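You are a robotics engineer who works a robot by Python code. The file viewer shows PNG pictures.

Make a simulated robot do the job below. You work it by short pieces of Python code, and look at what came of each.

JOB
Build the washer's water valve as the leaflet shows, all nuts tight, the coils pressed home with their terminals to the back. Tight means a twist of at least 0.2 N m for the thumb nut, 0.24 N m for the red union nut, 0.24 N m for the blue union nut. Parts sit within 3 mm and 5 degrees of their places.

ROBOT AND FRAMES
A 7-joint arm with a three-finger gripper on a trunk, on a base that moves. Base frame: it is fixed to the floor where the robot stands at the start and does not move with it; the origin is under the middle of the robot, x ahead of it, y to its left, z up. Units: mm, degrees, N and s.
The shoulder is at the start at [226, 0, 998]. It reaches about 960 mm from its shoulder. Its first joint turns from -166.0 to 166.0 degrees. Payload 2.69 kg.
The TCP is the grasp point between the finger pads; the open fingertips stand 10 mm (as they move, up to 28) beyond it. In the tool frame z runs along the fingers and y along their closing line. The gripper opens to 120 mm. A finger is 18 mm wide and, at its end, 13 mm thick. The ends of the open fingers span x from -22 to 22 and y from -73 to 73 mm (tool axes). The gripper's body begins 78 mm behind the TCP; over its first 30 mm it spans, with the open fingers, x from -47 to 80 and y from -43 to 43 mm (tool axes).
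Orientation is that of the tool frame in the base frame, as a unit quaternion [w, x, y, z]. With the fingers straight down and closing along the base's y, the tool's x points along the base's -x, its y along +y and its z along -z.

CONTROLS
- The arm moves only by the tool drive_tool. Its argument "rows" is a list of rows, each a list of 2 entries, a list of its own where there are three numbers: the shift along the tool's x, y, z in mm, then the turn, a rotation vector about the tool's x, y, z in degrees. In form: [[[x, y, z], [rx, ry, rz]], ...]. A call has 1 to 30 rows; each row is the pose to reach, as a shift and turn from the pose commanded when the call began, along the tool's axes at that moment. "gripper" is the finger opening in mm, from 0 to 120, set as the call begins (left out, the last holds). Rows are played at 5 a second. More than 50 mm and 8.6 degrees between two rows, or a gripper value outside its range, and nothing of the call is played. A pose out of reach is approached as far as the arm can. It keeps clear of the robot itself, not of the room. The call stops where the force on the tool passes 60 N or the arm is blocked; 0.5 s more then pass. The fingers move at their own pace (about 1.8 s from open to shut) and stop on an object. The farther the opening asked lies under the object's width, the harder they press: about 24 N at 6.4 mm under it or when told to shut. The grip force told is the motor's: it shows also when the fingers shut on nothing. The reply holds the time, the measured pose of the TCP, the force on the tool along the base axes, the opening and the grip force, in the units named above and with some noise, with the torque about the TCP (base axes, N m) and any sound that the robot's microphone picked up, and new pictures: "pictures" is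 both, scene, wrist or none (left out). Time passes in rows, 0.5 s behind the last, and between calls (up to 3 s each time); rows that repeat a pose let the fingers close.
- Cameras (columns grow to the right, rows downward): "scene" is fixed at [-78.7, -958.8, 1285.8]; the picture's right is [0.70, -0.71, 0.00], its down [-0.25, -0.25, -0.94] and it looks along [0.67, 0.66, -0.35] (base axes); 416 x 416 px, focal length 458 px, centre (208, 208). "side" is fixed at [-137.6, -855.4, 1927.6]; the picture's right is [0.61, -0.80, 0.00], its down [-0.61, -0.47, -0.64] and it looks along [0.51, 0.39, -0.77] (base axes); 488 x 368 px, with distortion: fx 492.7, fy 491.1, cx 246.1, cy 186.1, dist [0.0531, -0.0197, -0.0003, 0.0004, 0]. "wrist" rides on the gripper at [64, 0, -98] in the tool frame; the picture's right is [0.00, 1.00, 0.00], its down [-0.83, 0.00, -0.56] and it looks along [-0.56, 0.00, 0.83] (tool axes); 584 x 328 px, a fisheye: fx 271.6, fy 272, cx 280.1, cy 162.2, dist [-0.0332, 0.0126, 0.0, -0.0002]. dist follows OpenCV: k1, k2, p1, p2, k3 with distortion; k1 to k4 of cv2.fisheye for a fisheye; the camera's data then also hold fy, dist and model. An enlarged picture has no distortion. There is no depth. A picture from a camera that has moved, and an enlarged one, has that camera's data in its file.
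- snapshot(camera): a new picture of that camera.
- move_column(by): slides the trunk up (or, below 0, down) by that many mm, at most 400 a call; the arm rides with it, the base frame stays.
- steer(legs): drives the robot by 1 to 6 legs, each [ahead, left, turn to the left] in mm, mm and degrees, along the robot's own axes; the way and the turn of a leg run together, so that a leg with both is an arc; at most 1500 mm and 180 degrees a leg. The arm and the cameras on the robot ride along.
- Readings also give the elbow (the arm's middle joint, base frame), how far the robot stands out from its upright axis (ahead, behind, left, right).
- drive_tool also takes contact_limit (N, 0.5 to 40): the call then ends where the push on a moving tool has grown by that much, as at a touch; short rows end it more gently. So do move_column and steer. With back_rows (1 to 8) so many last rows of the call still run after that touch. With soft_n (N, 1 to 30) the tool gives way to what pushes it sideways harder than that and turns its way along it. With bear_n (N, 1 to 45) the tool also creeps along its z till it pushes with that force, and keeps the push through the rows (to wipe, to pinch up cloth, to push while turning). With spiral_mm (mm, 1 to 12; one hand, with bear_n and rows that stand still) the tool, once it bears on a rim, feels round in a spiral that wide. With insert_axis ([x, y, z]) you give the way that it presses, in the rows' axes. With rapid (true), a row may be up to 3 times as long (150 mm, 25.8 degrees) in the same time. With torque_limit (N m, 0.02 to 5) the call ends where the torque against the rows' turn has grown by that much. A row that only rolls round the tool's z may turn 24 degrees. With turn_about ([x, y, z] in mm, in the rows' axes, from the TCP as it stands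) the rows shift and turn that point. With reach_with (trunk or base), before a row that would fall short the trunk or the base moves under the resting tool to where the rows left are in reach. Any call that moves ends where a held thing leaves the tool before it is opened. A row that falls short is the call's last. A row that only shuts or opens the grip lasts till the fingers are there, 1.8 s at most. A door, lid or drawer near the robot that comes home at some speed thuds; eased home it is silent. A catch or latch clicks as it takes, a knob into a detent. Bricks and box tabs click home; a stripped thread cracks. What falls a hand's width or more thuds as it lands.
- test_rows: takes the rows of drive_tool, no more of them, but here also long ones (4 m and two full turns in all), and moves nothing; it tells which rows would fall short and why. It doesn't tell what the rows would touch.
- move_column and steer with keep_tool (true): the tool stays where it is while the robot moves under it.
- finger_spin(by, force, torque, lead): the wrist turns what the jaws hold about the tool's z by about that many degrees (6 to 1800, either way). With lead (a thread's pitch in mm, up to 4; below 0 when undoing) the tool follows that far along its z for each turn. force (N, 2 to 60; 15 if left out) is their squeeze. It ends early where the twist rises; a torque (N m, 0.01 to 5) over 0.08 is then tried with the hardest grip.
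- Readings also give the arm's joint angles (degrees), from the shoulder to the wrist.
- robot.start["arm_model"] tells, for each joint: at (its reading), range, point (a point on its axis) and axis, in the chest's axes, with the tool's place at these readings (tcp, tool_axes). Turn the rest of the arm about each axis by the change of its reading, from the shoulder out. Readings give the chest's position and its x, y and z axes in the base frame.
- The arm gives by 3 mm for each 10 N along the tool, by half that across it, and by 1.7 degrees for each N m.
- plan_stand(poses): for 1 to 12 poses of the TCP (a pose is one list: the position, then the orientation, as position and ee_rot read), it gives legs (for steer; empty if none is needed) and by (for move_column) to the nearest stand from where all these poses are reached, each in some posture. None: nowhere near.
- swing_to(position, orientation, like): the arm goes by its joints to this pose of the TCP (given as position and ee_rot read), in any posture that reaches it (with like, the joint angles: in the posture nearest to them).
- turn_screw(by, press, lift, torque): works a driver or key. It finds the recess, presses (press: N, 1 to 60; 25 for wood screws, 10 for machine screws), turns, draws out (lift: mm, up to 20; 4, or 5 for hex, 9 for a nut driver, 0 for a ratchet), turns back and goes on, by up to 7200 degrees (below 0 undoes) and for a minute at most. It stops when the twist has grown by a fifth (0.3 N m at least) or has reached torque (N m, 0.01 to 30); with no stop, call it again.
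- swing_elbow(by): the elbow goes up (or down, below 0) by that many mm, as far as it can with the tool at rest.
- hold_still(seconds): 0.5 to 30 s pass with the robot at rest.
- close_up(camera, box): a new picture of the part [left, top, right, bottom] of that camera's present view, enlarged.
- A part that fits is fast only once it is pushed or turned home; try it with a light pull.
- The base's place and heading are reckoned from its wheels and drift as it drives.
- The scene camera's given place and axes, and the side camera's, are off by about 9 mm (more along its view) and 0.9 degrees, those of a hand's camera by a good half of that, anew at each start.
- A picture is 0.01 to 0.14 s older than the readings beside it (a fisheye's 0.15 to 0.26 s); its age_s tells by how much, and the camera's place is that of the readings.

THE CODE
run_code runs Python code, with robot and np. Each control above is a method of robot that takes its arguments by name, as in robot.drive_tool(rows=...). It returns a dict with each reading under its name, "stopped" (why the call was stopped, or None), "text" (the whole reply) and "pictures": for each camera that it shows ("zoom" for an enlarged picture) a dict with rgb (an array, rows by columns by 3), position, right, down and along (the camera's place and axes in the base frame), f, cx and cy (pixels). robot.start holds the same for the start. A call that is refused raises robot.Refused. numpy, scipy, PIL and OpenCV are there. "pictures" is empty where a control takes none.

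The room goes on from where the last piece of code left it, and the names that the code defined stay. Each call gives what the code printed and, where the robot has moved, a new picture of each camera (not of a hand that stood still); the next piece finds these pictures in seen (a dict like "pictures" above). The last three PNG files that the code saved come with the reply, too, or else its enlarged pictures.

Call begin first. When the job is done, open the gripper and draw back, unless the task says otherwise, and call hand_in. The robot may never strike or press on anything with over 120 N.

Request:
begin()

```text
The code runs in /workdir/runs/start0.
clock: 0.0
position: [286.4, -285.9, 1134.2]
ee_rot: [0.0, 0.001, 1.0, 0.0]
contact_force: [0.0, 0.2, -1.4]
moment: [0.03, 0.01, 0.01]
finger_gap: 119.9
grip_force: 0.2
joint angles: [6.1, 121.8, 46.0, 109.4, 41.5, 112.5, 41.2]
elbow: [516.7, -54.3, 1209.7]
trunk travel left (down, up): [-575.0, 38.0]
robot x, y, heading: [-0.8, 0.8, 0.0]
stands out: [591.0, 306.0, 306.0, 368.0]
chest position: [126.9, 1.5, 998.5]
chest axes: [[1.0, 0.0, 0.0], [0.0, 1.0, 0.0], [0.0, 0.0, 1.0]]
at 0 s; pictures: scene, wrist, side
```

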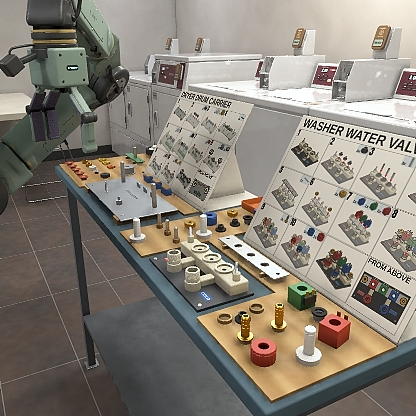

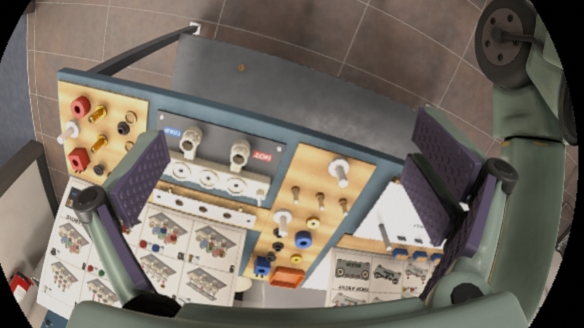

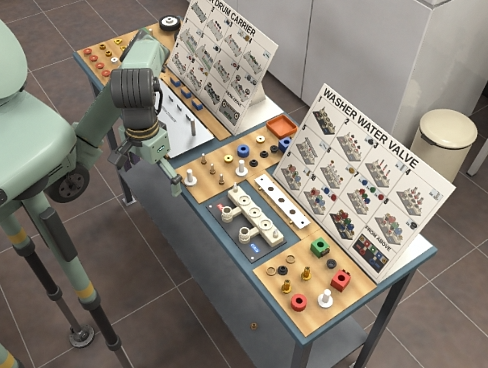

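```python
from PIL import Image
import json
print({k:v for k,v in robot.start.items() if k not in('pictures',)})
for k,p in robot.start['pictures'].items():
    print(k,{a:b for a,b in p.items() if a!='rgb'})
r=robot.close_up(camera='scene',box=[240,110,416,350])
print(r['text'])
print({a:b for a,b in r['pictures']['zoom'].items() if a!='rgb'}, r['pictures']['zoom']['rgb'].shape)
r=robot.close_up(camera='side',box=[270,80,460,290])
r=robot.close_up(camera='side',box=[170,110,370,340])
```

```text
{'stopped': None, 'text': 'clock: 0.0\nposition: [286.4, -285.9, 1134.2]\nee_rot: [0.0, 0.001, 1.0, 0.0]\ncontact_force: [0.0, 0.2, -1.4]\nmoment: [0.03, 0.01, 0.01]\nfinger_gap: 119.9\ngrip_force: 0.2\njoint angles: [6.1, 121.8, 46.0, 109.4, 41.5, 112.5, 41.2]\nelbow: [516.7, -54.3, 1209.7]\ntrunk travel left (down, up): [-575.0, 38.0]\nrobot x, y, heading: [-0.8, 0.8, 0.0]\nstands out: [591.0, 306.0, 306.0, 368.0]\nchest position: [126.9, 1.5, 998.5]\nchest axes: [[1.0, 0.0, 0.0], [0.0, 1.0, 0.0], [0.0, 0.0, 1.0]]', 'clock': 0.0, 'position': [286.4, -285.9, 1134.2], 'ee_rot': [0.0, 0.001, 1.0, 0.0], 'contact_force': [0.0, 0.2, -1.4], 'moment': [0.03, 0.01, 0.01], 'finger_gap': 119.9, 'grip_force': 0.2, 'joint angles': [6.1, 121.8, 46.0, 109.4, 41.5, 112.5, 41.2], 'elbow': [516.7, -54.3, 1209.7], 'trunk travel left (down, up)': [-575.0, 38.0], 'robot x, y, heading': [-0.8, 0.8, 0.0], 'stands out': [591.0, 306.0, 306.0, 368.0], 'chest position': [126.9, 1.5, 998.5], 'chest axes': [[1.0, 0.0, 0.0], [0.0, 1.0, 0.0], [0.0, 0.0, 1.0]], 'arm_model': {'at': [6.11, 121.78, 45.99, 109.37, 41.45, 112.5, 41.17], 'range': [[-164.0, 164.0], [-66.0, 124.0], [-147.0, 147.0], [2.0, 147.0], [-164.0, 164.0], [-115.0, 115.0], [-172.0, 172.0]], 'point': [[100.0, 0.0, 100.0], [100.0, 0.0, 0.0], [191.3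, -9.8, 56.9], [388.8, -56.4, 210.4], [331.6, -137.4, 278.9], [161.3, -286.2, 372.6], [161.3, -286.2, 302.6]], 'axis': [[0.0, 0.0, -1.0], [-0.1064, -0.9943, 0.0], [0.8453, -0.0904, 0.5266], [0.3027, -0.7311, -0.6114], [-0.6957, -0.608, 0.3825], [0.6581, -0.7529, 0.0003], [0.0003, -0.0001, -1.0]], 'slides': [False, False, False, False, False, False, False], 'tcp': [161.4, -286.3, 137.2], 'tool_axes': [[-1.0, 0.0002, -0.0003], [0.0002, 1.0, -0.0001], [0.0003, -0.0001, -1.0]]}}
scene {'position': array([ -78.7, -958.8, 1285.8]), 'right': array([ 0.7013, -0.7128,  0.    ]), 'down': array([-0.2521, -0.248 , -0.9354]), 'along': array([ 0.6668,  0.656 , -0.3536]), 'f': 458.4, 'cx': 208.0, 'cy': 208.0, 'age_s': 0.106}
wrist {'position': array([ 222.8, -285.3, 1234.2]), 'right': array([-4.9e-03,  1.0e+00,  4.0e-04]), 'down': array([0.8308, 0.0039, 0.5566]), 'along': array([ 0.5566,  0.003 , -0.8308]), 'f': 271.6, 'cx': 280.1, 'cy': 162.2, 'fy': 272.0, 'dist': array([-0.0332,  0.0126,  0.    , -0.0002]), 'model': 'fisheye', 'age_s': 0.156}
side {'position': array([-137.6, -855.4, 1927.6]), 'right': array([ 0.6054, -0.7959,  0.    ]), 'down': array([-0.6133, -0.4665, -0.6374]), 'along': array([ 0.5073,  0.3859, -0.7705]), 'f': 492.7, 'cx': 246.1, 'cy': 186.1, 'fy': 491.1, 'dist': array([ 0.0531, -0.0197, -0.0003,  0.0004,  0.    ]), 'model': 'radial', 'age_s': 0.11}
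1.73 times; it has an f, cx and cy of its own
{'position': array([ -78.7, -958.8, 1285.8]), 'right': array([ 0.7013, -0.7128,  0.    ]), 'down': array([-0.2521, -0.248 , -0.9354]), 'along': array([ 0.6668,  0.656 , -0.3536]), 'f': 794.5, 'cx': 55.5, 'cy': 169.9, 'age_s': 0.106} (416, 416, 3)
at 0 s; pictures: 002_zoom.png, 003_zoom.png, 004_zoom.png
```

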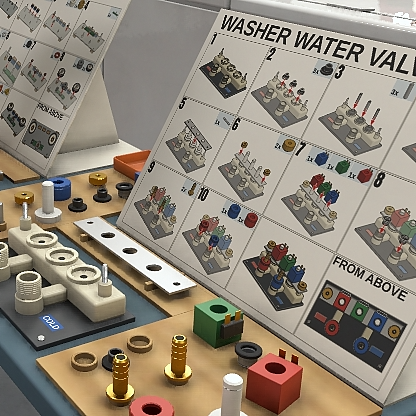

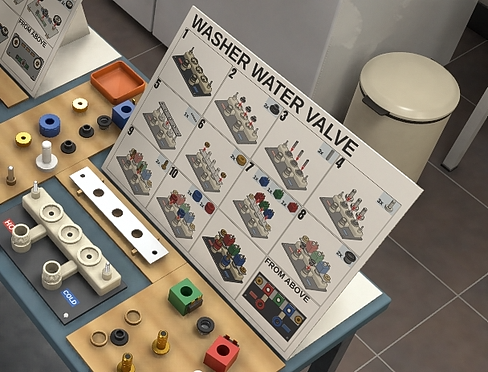

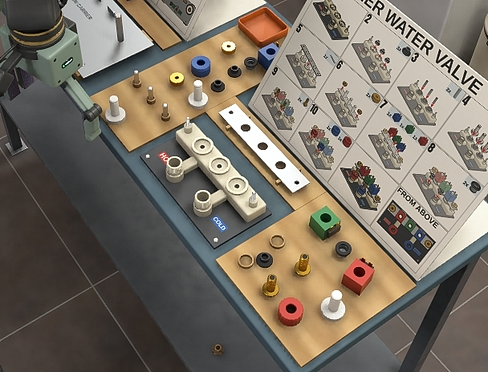

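```python
import cv2
def zoom(cam,box):
    return robot.close_up(camera=cam,box=list(map(float,box)))['pictures']['zoom']
def up(im,s): 
    return cv2.resize(im,None,fx=s,fy=s,interpolation=cv2.INTER_CUBIC)
def save(im,name): Image.fromarray(np.ascontiguousarray(im).astype(np.uint8)).save(name)
a=zoom('scene',[280,125,350,195]);b=zoom('scene',[346,135,416,205])
c=zoom('scene',[262,165,332,235]);d=zoom('scene',[325,180,395,250])
save(np.vstack([np.hstack([a['rgb'],b['rgb']]),np.hstack([c['rgb'],d['rgb']])]),'a.png')
a=zoom('scene',[242,200,312,270]);b=zoom('scene',[280,215,350,285])
c=zoom('scene',[310,235,380,305]);d=zoom('scene',[346,255,416,325])
save(np.vstack([np.hstack([a['rgb'],b['rgb']]),np.hstack([c['rgb'],d['rgb']])]),'b.png')
```

```text
at 0 s; pictures: a.png, b.png
```

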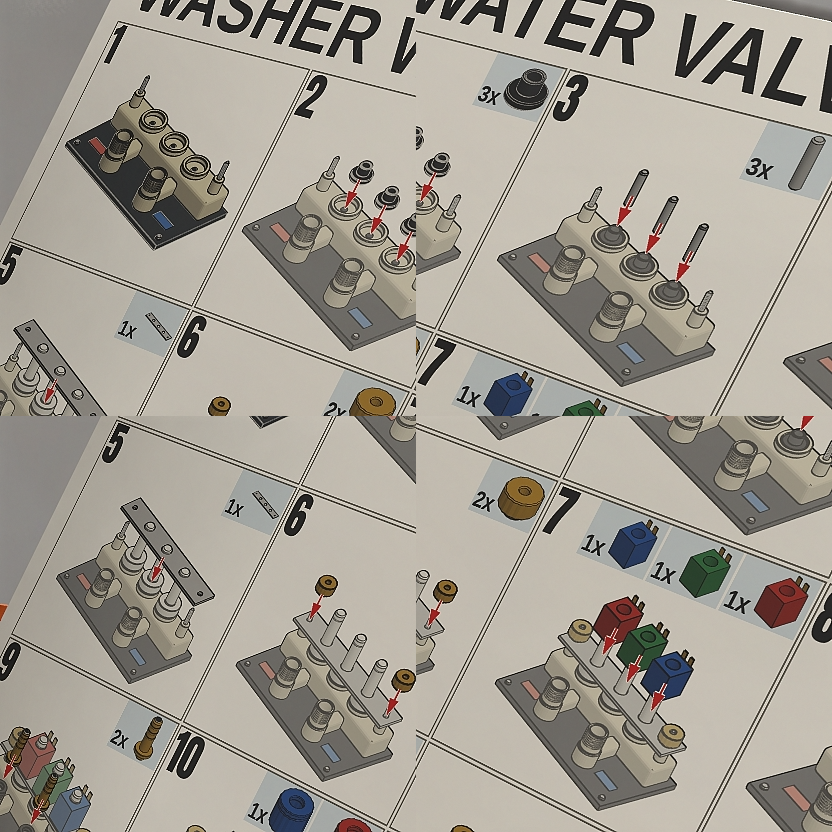

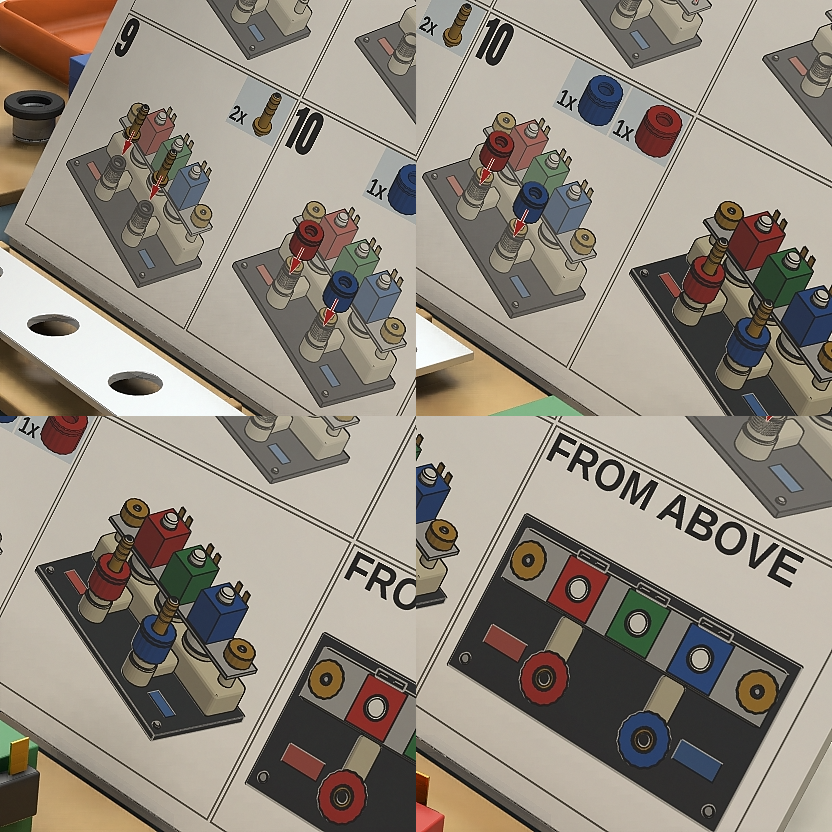

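```python
a=zoom('side',[380,152,461,213]);b=zoom('side',[360,190,441,251])
c=zoom('side',[310,108,391,169]);d=zoom('side',[300,150,381,211])
save(np.vstack([np.hstack([a['rgb'],b['rgb']]),np.hstack([c['rgb'],d['rgb']])]),'a.png')
a=zoom('side',[180,150,261,211]);b=zoom('side',[235,110,316,171])
c=zoom('side',[205,190,286,251]);d=zoom('side',[255,230,365,312])
save(np.vstack([np.hstack([a['rgb'],b['rgb']]),np.hstack([c['rgb'],d['rgb']])]),'b.png')
a=zoom('scene',[125,190,205,270]);b=zoom('scene',[190,185,270,265])
c=zoom('scene',[210,285,300,375]);d=zoom('scene',[275,275,365,365])
save(np.vstack([np.hstack([a['rgb'],b['rgb']]),np.hstack([c['rgb'],d['rgb']])]),'c.png')
```

```text
at 0 s; pictures: a.png, b.png, c.png
```

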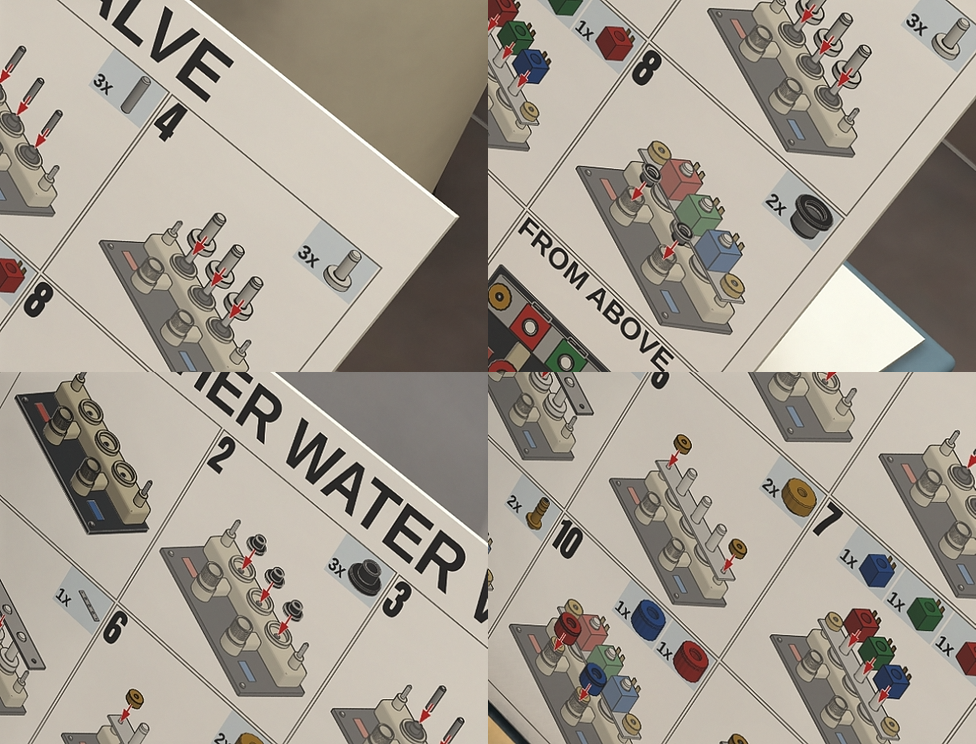

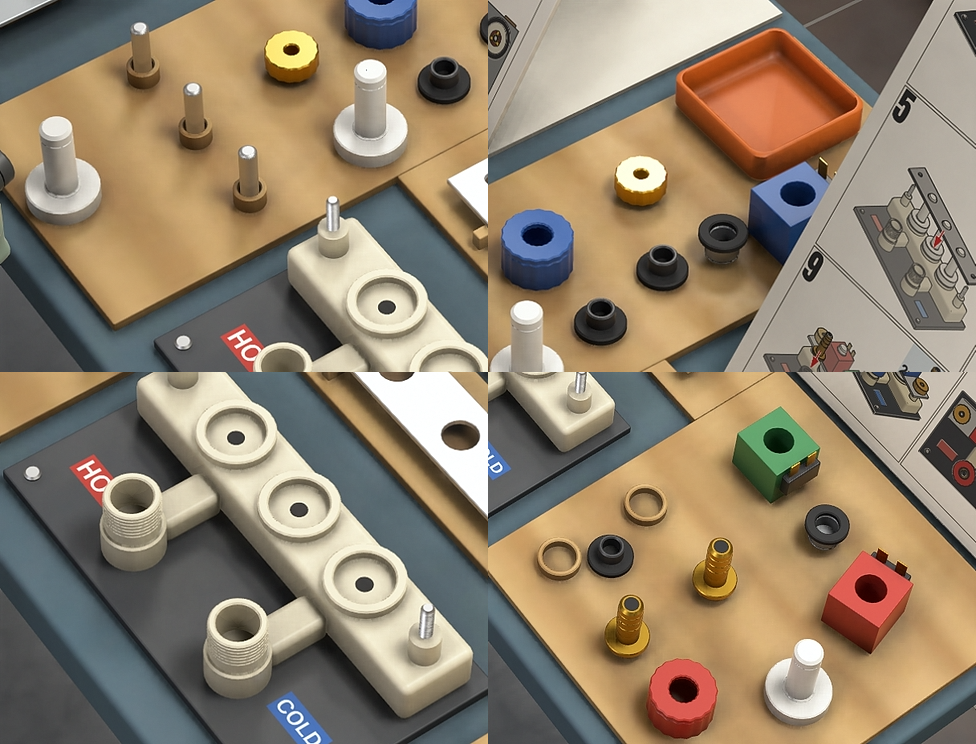

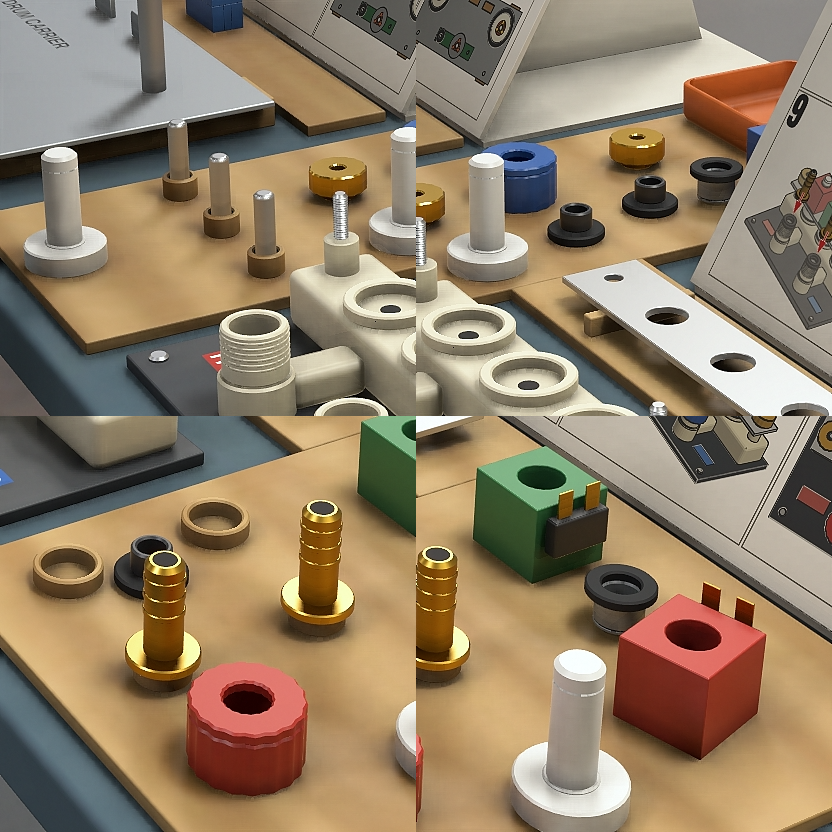

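```python
import time
from scipy.spatial.transform import Rotation as Rot
from scipy.optimize import least_squares
np.set_printoptions(precision=2,suppress=True,linewidth=160)
def ray(p,uv):
    u,v=uv
    fx=p['f'];fy=p.get('fy',fx)
    K=np.array([[fx,0,p['cx']],[0,fy,p['cy']],[0,0,1.]])
    pt=np.array([[[u,v]]],float)
    m=p.get('model')
    if m=='fisheye': x,y=cv2.fisheye.undistortPoints(pt,K,np.array(p['dist'],float))[0,0]
    elif m=='radial': x,y=cv2.undistortPoints(pt,K,np.array(p['dist'],float))[0,0]
    else: x,y=(u-p['cx'])/fx,(v-p['cy'])/fy
    d=x*np.array(p['right'])+y*np.array(p['down'])+np.array(p['along'])
    return np.array(p['position'],float),d/np.linalg.norm(d)
def proj(p,X):
    X=np.atleast_2d(np.array(X,float))-p['position']
    c=np.stack([X@p['right'],X@p['down'],X@p['along']],1)
    fx=p['f'];fy=p.get('fy',fx)
    m=p.get('model')
    x=c[:,0]/c[:,2];y=c[:,1]/c[:,2]
    if m=='fisheye':
        r=np.hypot(c[:,0],c[:,1]);th=np.arctan2(r,c[:,2]);k=p['dist']
        td=th*(1+k[0]*th**2+k[1]*th**4+k[2]*th**6+k[3]*th**8)
        x=td*c[:,0]/np.maximum(r,1e-9);y=td*c[:,1]/np.maximum(r,1e-9)
    elif m=='radial':
        k1,k2,p1,p2,k3=p['dist'];r2=x*x+y*y;s=1+k1*r2+k2*r2**2+k3*r2**3
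        x,y=x*s+2*p1*x*y+p2*(r2+2*x*x),y*s+p1*(r2+2*y*y)+2*p2*x*y
    return np.stack([fx*x+p['cx'],fy*y+p['cy']],1)
def tri(obs):
    A=np.zeros((3,3));b=np.zeros(3);rs=[ray(p,uv) for p,uv in obs]
    for o,d in rs:
        M=np.eye(3)-np.outer(d,d);A+=M;b+=M@o
    X=np.linalg.solve(A,b)
    return X,[round(float(np.linalg.norm(np.cross(X-o,d))),2) for o,d in rs]
def onz(p,uv,z):
    o,d=ray(p,uv);return o+d*(z-o[2])/d[2]
S=robot.start['pictures']
pts={'rednut':[(263,344),(298,299),(80,103)],'green':[(301,287),(319,243),None],'redcoil':[(335,321),(341,277),(77,157)],
'inletcold':[(192,269),(244,229),(191,135)],'inlethot':[(173,252),(227,209),(241,152)],'bluenut':[(209,215),(243,148),(304,238)],'tubeL':[(136,220),(190,170),(340,172)]}
for k,v in pts.items():
    print(k,tri([(S[c],uv) for c,uv in zip(['scene','side','wrist'],v) if uv]))
```

```text
rednut (array([ 351.65, -634.33,  876.69]), [7.26, 4.56, 9.75])
green (array([ 513.1 , -593.11,  886.16]), [3.0, 3.0])
redcoil (array([ 458.39, -685.3 ,  884.64]), [7.92, 3.81, 10.0])
inletcold (array([ 420.22, -420.78,  888.97]), [5.22, 8.41, 12.74])
inlethot (array([ 446.37, -344.2 ,  888.13]), [2.14, 6.42, 8.46])
bluenut (array([ 662.89, -232.42,  872.31]), [2.66, 4.76, 7.12])
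tubeL (array([ 476.97, -188.6 ,  902.56]), [1.06, 10.71, 11.71])
at 0 s; pictures: none, as the robot has not moved
```

```python
a=zoom('scene',[10,60,120,170]);b=zoom('scene',[0,0,200,200])
save(np.hstack([a['rgb'],b['rgb']]),'a.png')
a=zoom('side',[100,120,220,210]);b=zoom('side',[215,300,296,361])
save(np.hstack([a['rgb'],b['rgb']]),'b.png')
a=zoom('wrist',[340,80,584,300]);b=zoom('wrist',[20,80,264,300])
print(a['rgb'].shape,{k:v for k,v in a.items() if k!='rgb'})
save(np.vstack([a['rgb'],b['rgb']]),'c.png')
```

```text
(584, 584, 3) {'position': array([ 222.8, -285.3, 1234.2]), 'right': array([-0.,  1.,  0.]), 'down': array([0.83, 0.  , 0.56]), 'along': array([ 0.56,  0.  , -0.83]), 'f': 136.2, 'cx': 291.8, 'cy': 291.8, 'age_s': 0.156}
at 0 s; pictures: a.png, b.png, c.png
```

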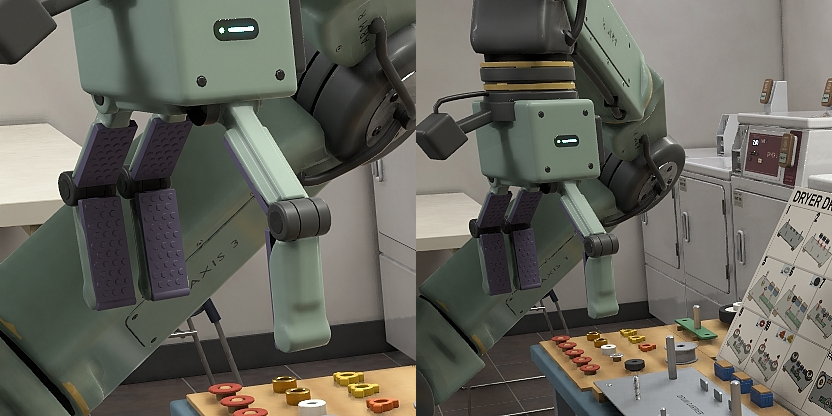

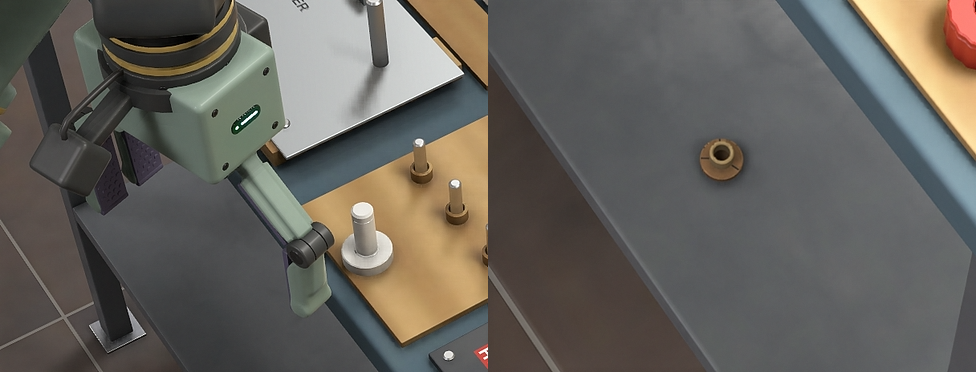

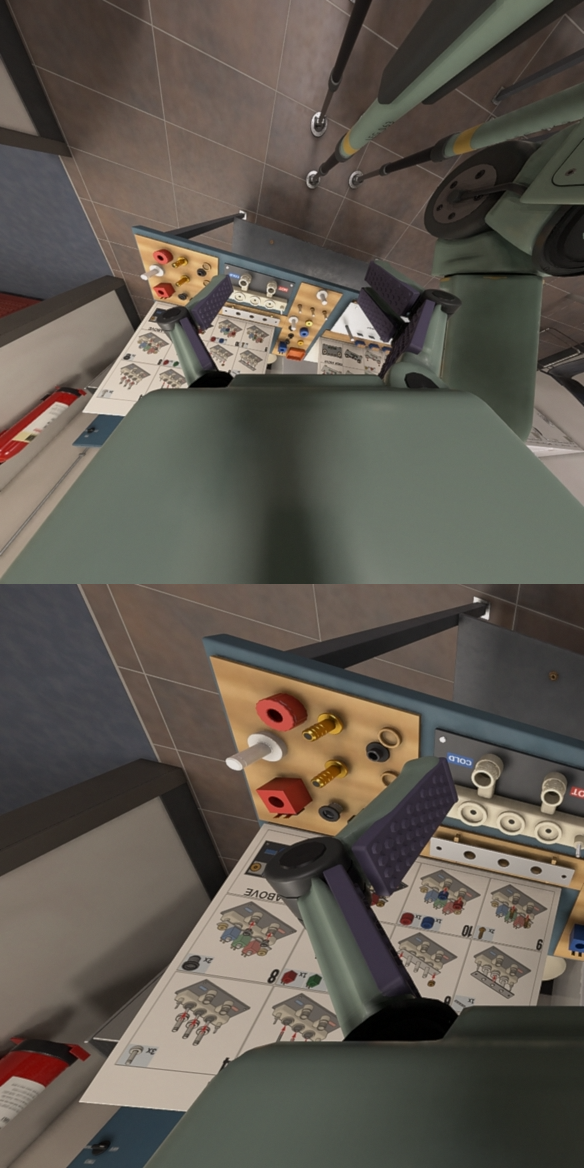

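```python
for k,v in {'wTL':[(304,115),(323,83)],'dTR':[(254,103),(279,43)],'wBR':[(396,344),(378,283)],'tableFR':[(268,404),(303,342)],'plateL':[(219,239),(255,179)],'orange':[(262,197),(283,115)]}.items():
    print(k,tri([(S[c],uv) for c,uv in zip(['scene','side'],v)]))
print(onz(S['side'],(456,188),1140))
R0=np.diag([-1.,1,-1])
def Rz(a): return Rot.from_euler('z',a,degrees=True).as_matrix()
def Ryaw(a): return Rz(a)@R0
def quat(R):
    q=Rot.from_matrix(R).as_quat();return [float(q[3]),float(q[0]),float(q[1]),float(q[2])]
def mat(q): return Rot.from_quat([q[1],q[2],q[3],q[0]]).as_matrix()
poses=[]
for P in [(351,-634,880),(458,-700,900),(720,-300,880),(477,-188,900),(480,-400,1000),(680,-220,1000)]:
    for a in (-19,71): poses.append(list(map(float,P))+quat(Ryaw(a)))
print(robot.plan_stand(poses=poses))
```

```text
wTL (array([ 785.73, -401.07, 1121.82]), [0.8, 0.8])
dTR (array([ 855.4 , -209.96, 1123.19]), [3.74, 3.74])
wBR (array([ 520.16, -758.74,  854.94]), [2.49, 2.49])
tableFR (array([ 287.92, -696.22,  857.01]), [4.48, 4.48])
plateL (array([ 600.42, -325.39,  861.3 ]), [0.32, 0.32])
orange (array([ 855.34, -244.9 ,  876.63]), [0.57, 0.57])
[ 637.23 -806.33 1140.  ]
{'stopped': None, 'text': 'legs: [[0.0, -225.0, 0.0]]\nby: 0.0', 'legs': [[0.0, -225.0, 0.0]], 'by': 0.0, 'pictures': {}}
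at 0 s; pictures: scene, wrist, side
```

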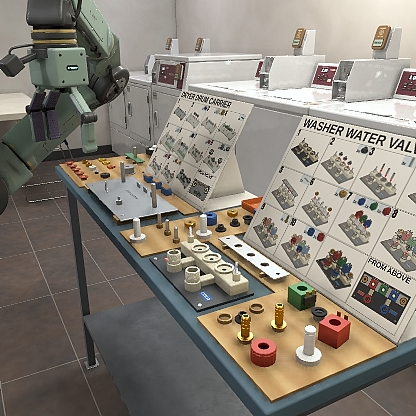

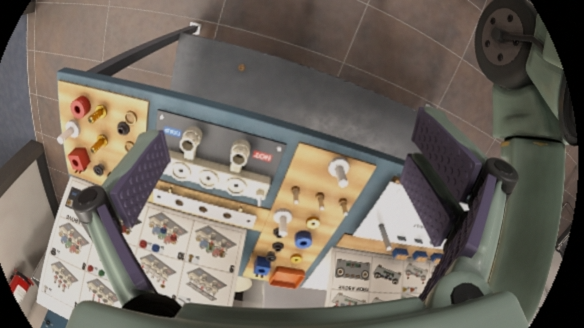

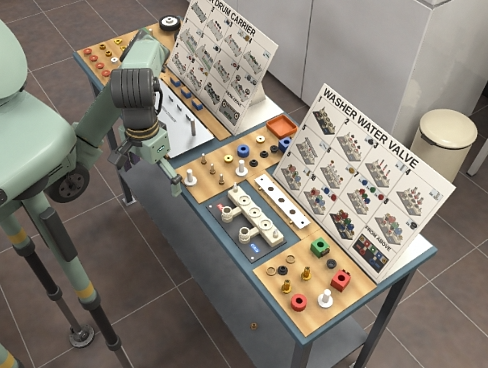

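```python
ST={}
def upd(r):
    if 'position' in r:
        ST['r']=r;ST['p']=np.array(r['position'],float);ST['R']=mat(r['ee_rot'])
    return r
def brief(r):
    print('t',r.get('clock'),'p',r['position'],'F',r['contact_force'],'M',r['moment'],'gap',r['finger_gap'],'gf',r['grip_force'],'stop',r['stopped'])
r=upd(robot.steer(legs=[[-60,-195,0]]));print(r['text'])
```

```text
clock: 2.4
position: [228.1, -482.1, 1136.1]
ee_rot: [0.0, 0.001, 1.0, 0.0]
contact_force: [-0.8, 0.0, -0.2]
moment: [-0.01, 0.01, 0.01]
finger_gap: 119.9
grip_force: 0.1
joint angles: [6.1, 121.8, 46.0, 109.4, 41.5, 112.5, 41.2]
elbow: [452.9, -255.7, 1208.5]
trunk travel left (down, up): [-575.0, 38.0]
robot x, y, heading: [-59.9, -195.1, 0.1]
stands out: [591.0, 306.0, 306.0, 368.0]
chest position: [66.3, -196.8, 998.0]
chest axes: [[1.0, -0.0002, 0.0001], [0.0002, 1.0, 0.0002], [-0.0001, -0.0002, 1.0]]
at 2 s; pictures: scene, wrist, side
```

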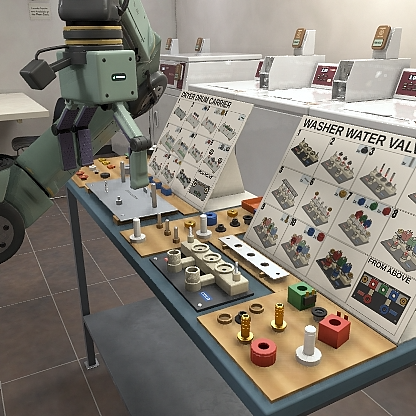

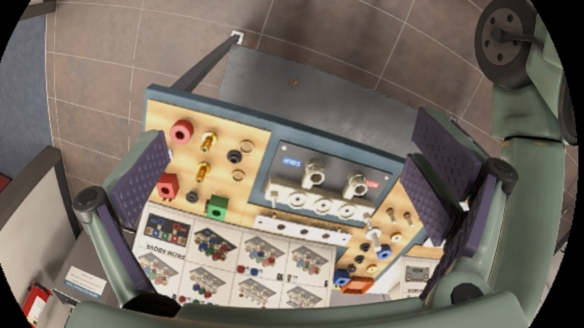

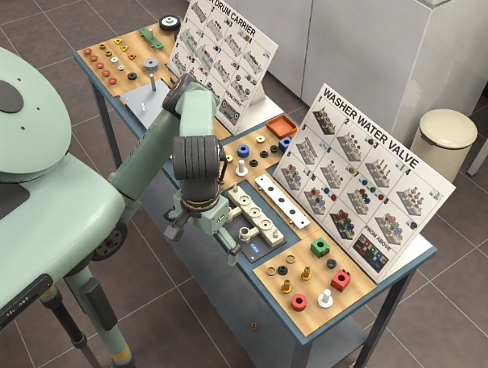

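```python
def mkrows(p,R,step=30,astep=7,hold=0,p0=None,R0_=None):
    p0=ST['p'] if p0 is None else p0;Rc=ST['R'] if R0_ is None else R0_
    d=Rc.T@(np.array(p,float)-p0);rv=Rot.from_matrix(Rc.T@R).as_rotvec(degrees=True)
    n=int(max(1,np.ceil(np.linalg.norm(d)/step),np.ceil(np.linalg.norm(rv)/astep)))
    rows=[[list(map(float,d*i/n)),list(map(float,rv*i/n))] for i in range(1,n+1)]
    return rows+[rows[-1]]*hold
def goto(p,R=None,step=30,astep=7,hold=0,quiet=False,**kw):
    R=ST['R'] if R is None else (Ryaw(R) if np.isscalar(R) else R)
    rows=mkrows(p,R,step,astep,hold)
    while len(rows)>30:
        r=upd(robot.drive_tool(rows=rows[:24],**kw))
        if r['stopped']: brief(r);return r
        rows=mkrows(p,R,step,astep,hold)
    r=upd(robot.drive_tool(rows=rows,**kw))
    if not quiet or r['stopped']: brief(r)
    return r
def test(p,R):
    R=Ryaw(R) if np.isscalar(R) else R
    return robot.test_rows(rows=mkrows(p,R,60,12))['text']
print(test((420,-400,1020),-19))
r=goto((420,-400,1020),-19)
print(r['text'])
for i in range(5):
    r=upd(robot.hold_still(seconds=0.5));print(r['position'],r['ee_rot'],r['contact_force'],r['joint angles'],r['chest position'])
```

```text
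every row is in reach
t 4.5 p [420.2, -401.7, 1017.8] F [-0.6, -0.4, -0.6] M [0.02, 0.04, -0.02] gap 119.9 gf 0.0 stop None
clock: 4.5
position: [420.2, -401.7, 1017.8]
ee_rot: [-0.001, 0.165, 0.986, 0.002]
contact_force: [-0.6, -0.4, -0.6]
moment: [0.02, 0.04, -0.02]
finger_gap: 119.9
grip_force: 0.0
joint angles: [-28.3, 109.4, 56.3, 121.0, 54.7, 106.3, 95.2]
elbow: [477.9, -63.8, 1131.2]
joints allow a turn about the tool's z of: [80.0, -270.0]
trunk travel left (down, up): [-575.0, 38.0]
robot x, y, heading: [-60.0, -195.5, 0.1]
stands out: [605.0, 306.0, 306.0, 306.0]
chest position: [66.3, -197.0, 995.6]
chest axes: [[1.0, -0.0002, 0.0001], [0.0002, 1.0, -0.0001], [-0.0001, 0.0001, 1.0]]
[420.0, -401.8, 1017.7] [-0.001, 0.165, 0.986, 0.003] [0.0, 0.9, 1.0] [-28.3, 109.4, 56.3, 121.0, 54.7, 106.3, 95.1] [66.4, -197.0, 995.7]
[420.0, -401.8, 1017.7] [-0.001, 0.165, 0.986, 0.002] [-0.6, -0.2, 0.1] [-28.3, 109.4, 56.3, 121.0, 54.7, 106.3, 95.1] [66.4, -197.0, 995.7]
[420.0, -401.8, 1017.7] [-0.001, 0.165, 0.986, 0.002] [-0.7, 0.1, 0.6] [-28.3, 109.4, 56.3, 121.0, 54.7, 106.3, 95.1] [66.4, -197.0, 995.7]
[420.0, -401.8, 1017.7] [-0.001, 0.165, 0.986, 0.002] [0.1, -1.0, 0.7] [-28.3, 109.4, 56.3, 121.0, 54.7, 106.3, 95.1] [66.4, -197.0, 995.7]
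[420.0, -401.8, 1017.7] [-0.001, 0.165, 0.986, 0.002] [0.5, -0.2, -0.1] [-28.3, 109.4, 56.3, 121.0, 54.7, 106.3, 95.1] [66.4, -197.0, 995.7]
at 7 s; pictures: scene, wrist, side
```

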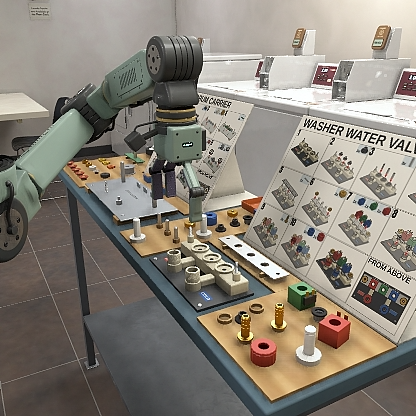

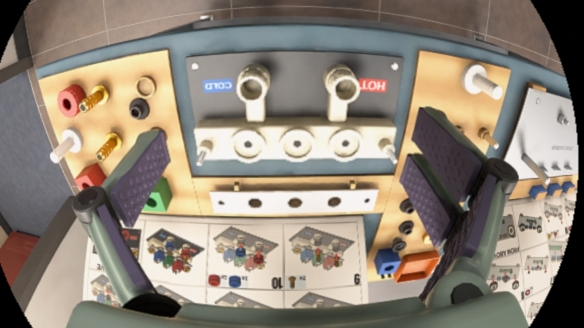

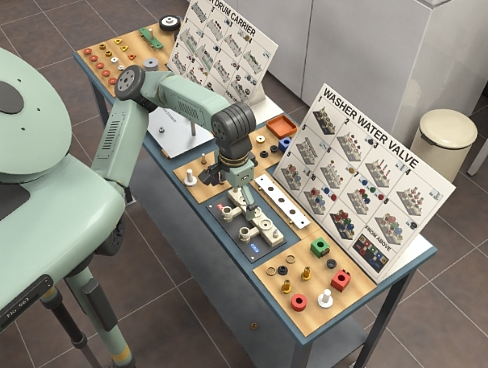

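```python
def info(p): return {k:(np.round(v,4).tolist() if hasattr(v,'shape') else v) for k,v in p.items() if k!='rgb'}
a=zoom('wrist',[200,50,400,230]);print(info(a),a['rgb'].shape)
b=zoom('wrist',[250,110,346,164]);print(info(b),b['rgb'].shape)
print(info(seen['wrist']))
save(a['rgb'],'a.png');save(b['rgb'],'b.png')
```

```text
{'position': [359.5, -380.9, 1118.7], 'right': [0.3231, 0.9463, 0.0054], 'down': [0.7866, -0.2718, 0.5545], 'along': [0.5262, -0.1749, -0.8322], 'f': 697.5, 'cx': 227.3, 'cy': 362.4, 'age_s': 0.177} (584, 584, 3)
{'position': [359.5, -380.9, 1118.7], 'right': [0.3231, 0.9463, 0.0054], 'down': [0.7866, -0.2718, 0.5545], 'along': [0.5262, -0.1749, -0.8322], 'f': 1601.9, 'cx': 180.9, 'cy': 445.7, 'age_s': 0.177} (584, 584, 3)
{'position': [359.5, -380.9, 1118.7], 'right': [0.3231, 0.9463, 0.0054], 'down': [0.7866, -0.2718, 0.5545], 'along': [0.5262, -0.1749, -0.8322], 'f': 271.6, 'cx': 280.1, 'cy': 162.2, 'fy': 272.0, 'dist': [-0.0332, 0.0126, 0.0, -0.0002], 'model': 'fisheye', 'age_s': 0.177}
at 7 s; pictures: a.png, b.png
```

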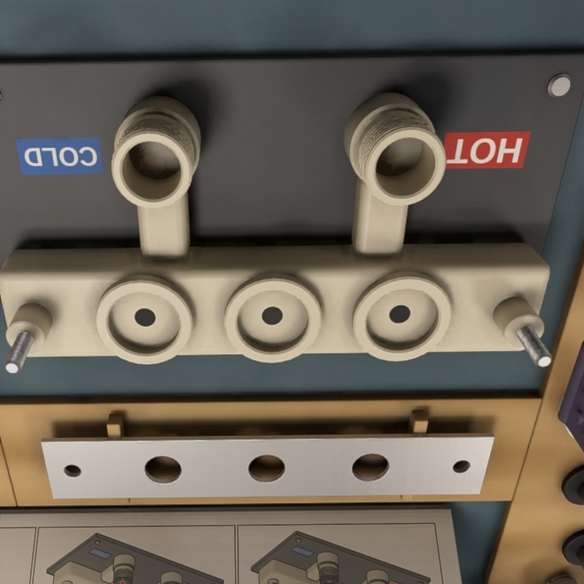

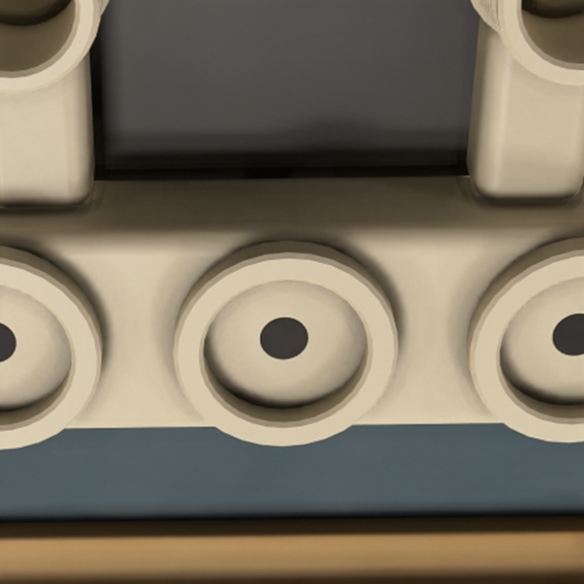

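```python
def wristcam():
    return robot.snapshot(camera='wrist')['pictures']['wrist']
def zoomat(X,half=27,cam='wrist',ref=None):
    ref=ref or wristcam()
    u,v=proj(ref,X)[0]
    H,W=ref['rgb'].shape[:2]
    u=np.clip(u,half,W-half);v=np.clip(v,half,H-half)
    z=zoom(cam,[u-half,v-half,u+half,v+half])
    z['tp']=ST['p'].copy();z['tR']=ST['R'].copy()
    return z
def darkblob(z,uv,rad=60,thr=None,amin=60):
    g=z['rgb'].astype(np.float32).mean(2)
    u,v=int(uv[0]),int(uv[1])
    x0,y0=max(0,u-rad),max(0,v-rad);sub=g[y0:v+rad,x0:u+rad]
    if sub.size==0: return None
    t=thr or (np.percentile(sub,1)+np.percentile(sub,60))/2
    n,lab,st,cen=cv2.connectedComponentsWithStats((sub<t).astype(np.uint8))
    best=None
    for i in range(1,n):
        x,y,w,h,A=st[i]
        if A<amin or x==0 or y==0 or x+w==sub.shape[1] or y+h==sub.shape[0]: continue
        if A/(w*h)<0.68 or max(w,h)/min(w,h)>2.2: continue
        d=np.hypot(cen[i][0]+x0-uv[0],cen[i][1]+y0-uv[1])
        if best is None or d<best[0]: best=(d,cen[i]+[x0,y0],A)
    return best
discs=[onz(a,uv,880) for uv in [(145,317),(272,315),(399,314)]]
print(discs)
views=[]
def takeview(tag):
    upd(robot.hold_still(seconds=0.6))
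    ref=wristcam()
    z=zoomat(discs[1],half=85,ref=ref);z['tag']=tag;z['r']=ST['r']
    views.append(z);return z
takeview('v0')
for P,y in [((440,-400,1000),-19),((470,-360,1000),-60),((450,-420,1000),25),((470,-430,1000),70)]:
    print(test(P,y));goto(P,y);takeview(str((P,y)))
ims=[]
for z in views:
    im=z['rgb'].copy()
    for X in discs:
        uv=proj(z,X)[0];cv2.drawMarker(im,tuple(int(t) for t in uv),(255,0,0),0,12,1)
    ims.append(cv2.resize(im,(400,400)))
save(np.vstack([np.hstack(ims[:3]),np.hstack(ims[3:5]+[ims[0]*0])]),'a.png')
```

```text
[array([ 479.51, -454.76,  880.  ]), array([ 494.96, -407.19,  880.  ]), array([ 510.83, -359.78,  880.  ])]
every row is in reach
t 8.3 p [438.8, -399.2, 999.8] F [-0.2, -0.6, -0.2] M [0.02, -0.02, -0.01] gap 119.9 gf 0.1 stop None
every row is in reach
t 10.5 p [470.6, -359.4, 1001.6] F [-0.4, -0.2, -0.2] M [-0.01, 0.03, 0.0] gap 119.9 gf 0.1 stop None
every row is in reach
t 14.0 p [449.8, -420.1, 1000.3] F [0.2, -0.6, -0.8] M [0.04, 0.02, 0.04] gap 119.9 gf 0.1 stop None
every row is in reach
t 16.5 p [469.2, -429.4, 999.7] F [0.3, 0.0, 0.6] M [-0.01, 0.01, 0.01] gap 119.9 gf 0.0 stop None
at 17 s; pictures: scene, wrist, side, a.png
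```

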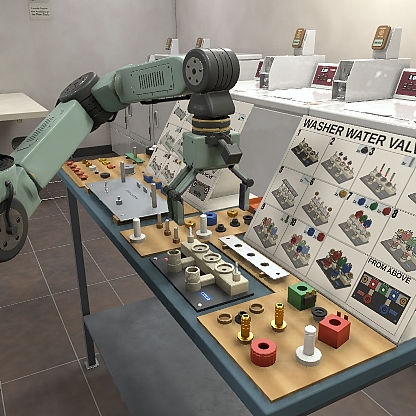

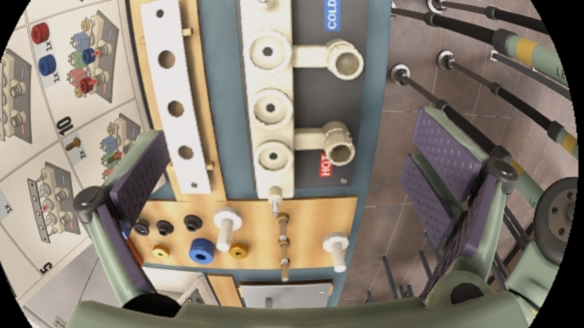

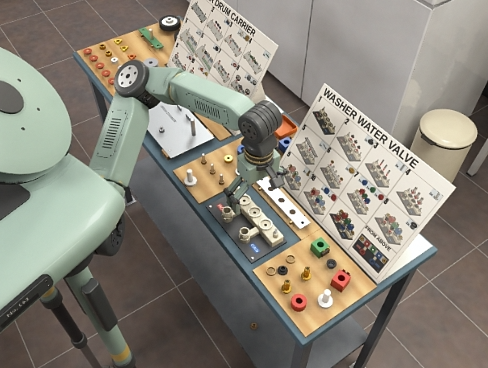

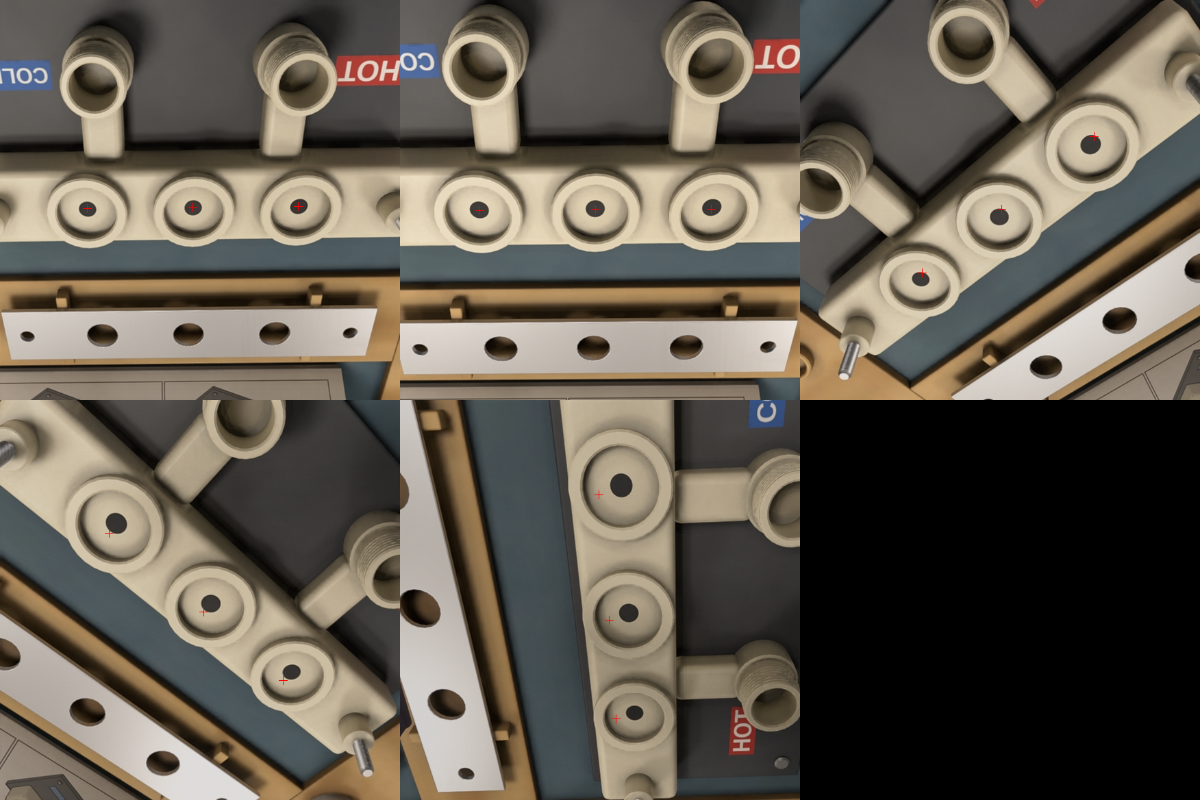

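```python
def Rt(yaw,rx=0,ry=0): return Ryaw(yaw)@Rot.from_rotvec([rx,ry,0],degrees=True).as_matrix()
for P,R in [((490,-440,975),Rt(70)),((480,-440,1000),Rt(70,0,18)),((480,-430,1000),Rt(70,18,0)),((460,-420,1000),Rt(20,-18,0)),((470,-400,970),Rt(-19)),((450,-400,1000),Rt(-19,0,-15)),((470,-400,1000),Rt(-19,0,20)),((460,-400,1000),Rt(-19,18,0)),((480,-380,1000),Rt(-90,0,0)),((450,-400,1050),Rt(-19,0,0))]:
    t=test(P,R)
    if not t.startswith('every'): print(P,t);continue
    goto(P,R,quiet=True);takeview(str(P))
obs=[]
for i,z in enumerate(views):
    for j,X in enumerate(discs):
        b=darkblob(z,proj(z,X)[0],rad=70,thr=85)
        if b is not None and b[0]<55: obs.append((i,j,b[1],b[2]))
print(len(views),len(obs))
for z in views:
    print(z['tR'].T@(z['position']-z['tp']), Rot.from_matrix(z['tR'].T@np.array([z['right'],z['down'],z['along']]).T).as_euler('zyx',degrees=True), z['r']['chest position'])
```

```text
15 45
[  64.27    0.43 -100.83] [ 89.82 -33.83  -0.2 ] [66.4, -197.0, 995.7]
[ 63.62   0.5  -99.55] [ 89.85 -33.8   -0.18] [66.4, -197.0, 995.7]
[ 64.91   0.72 -98.55] [ 89.84 -33.89   0.  ] [66.5, -196.9, 999.8]
[ 63.85  -0.18 -97.99] [ 89.59 -33.74  -0.24] [65.7, -197.0, 997.3]
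[ 62.09   0.53 -98.71] [ 89.55 -33.73  -0.34] [65.4, -196.3, 996.1]
[ 65.14   1.79 -98.36] [ 89.74 -33.64  -0.  ] [65.4, -196.3, 996.1]
[ 65.62   0.03 -97.97] [ 89.6  -33.69  -0.19] [65.4, -196.3, 996.1]
[ 63.08   1.11 -98.47] [ 89.65 -33.77  -0.23] [65.4, -196.3, 996.5]
[ 63.13  -0.61 -98.96] [ 89.78 -33.69  -0.21] [65.4, -196.3, 996.1]
[ 63.53  -0.31 -97.52] [ 89.59 -33.8   -0.18] [66.3, -196.1, 998.1]
[ 63.24  -0.1  -98.49] [ 89.62 -33.74  -0.18] [66.3, -196.1, 998.1]
[ 64.43   0.67 -98.53] [ 89.57 -33.79  -0.25] [66.3, -196.1, 998.0]
[ 62.8    0.21 -98.58] [ 89.68 -33.77  -0.12] [65.7, -196.6, 999.1]
[  64.19   -0.74 -100.12] [ 89.54 -33.9   -0.29] [66.0, -196.6, 997.3]
[  63.13    0.69 -100.35] [ 89.68 -33.68  -0.22] [66.7, -197.3, 997.6]
at 39 s; pictures: scene, wrist, side, 108_zoom.png, 113_zoom.png, 118_zoom.png
```

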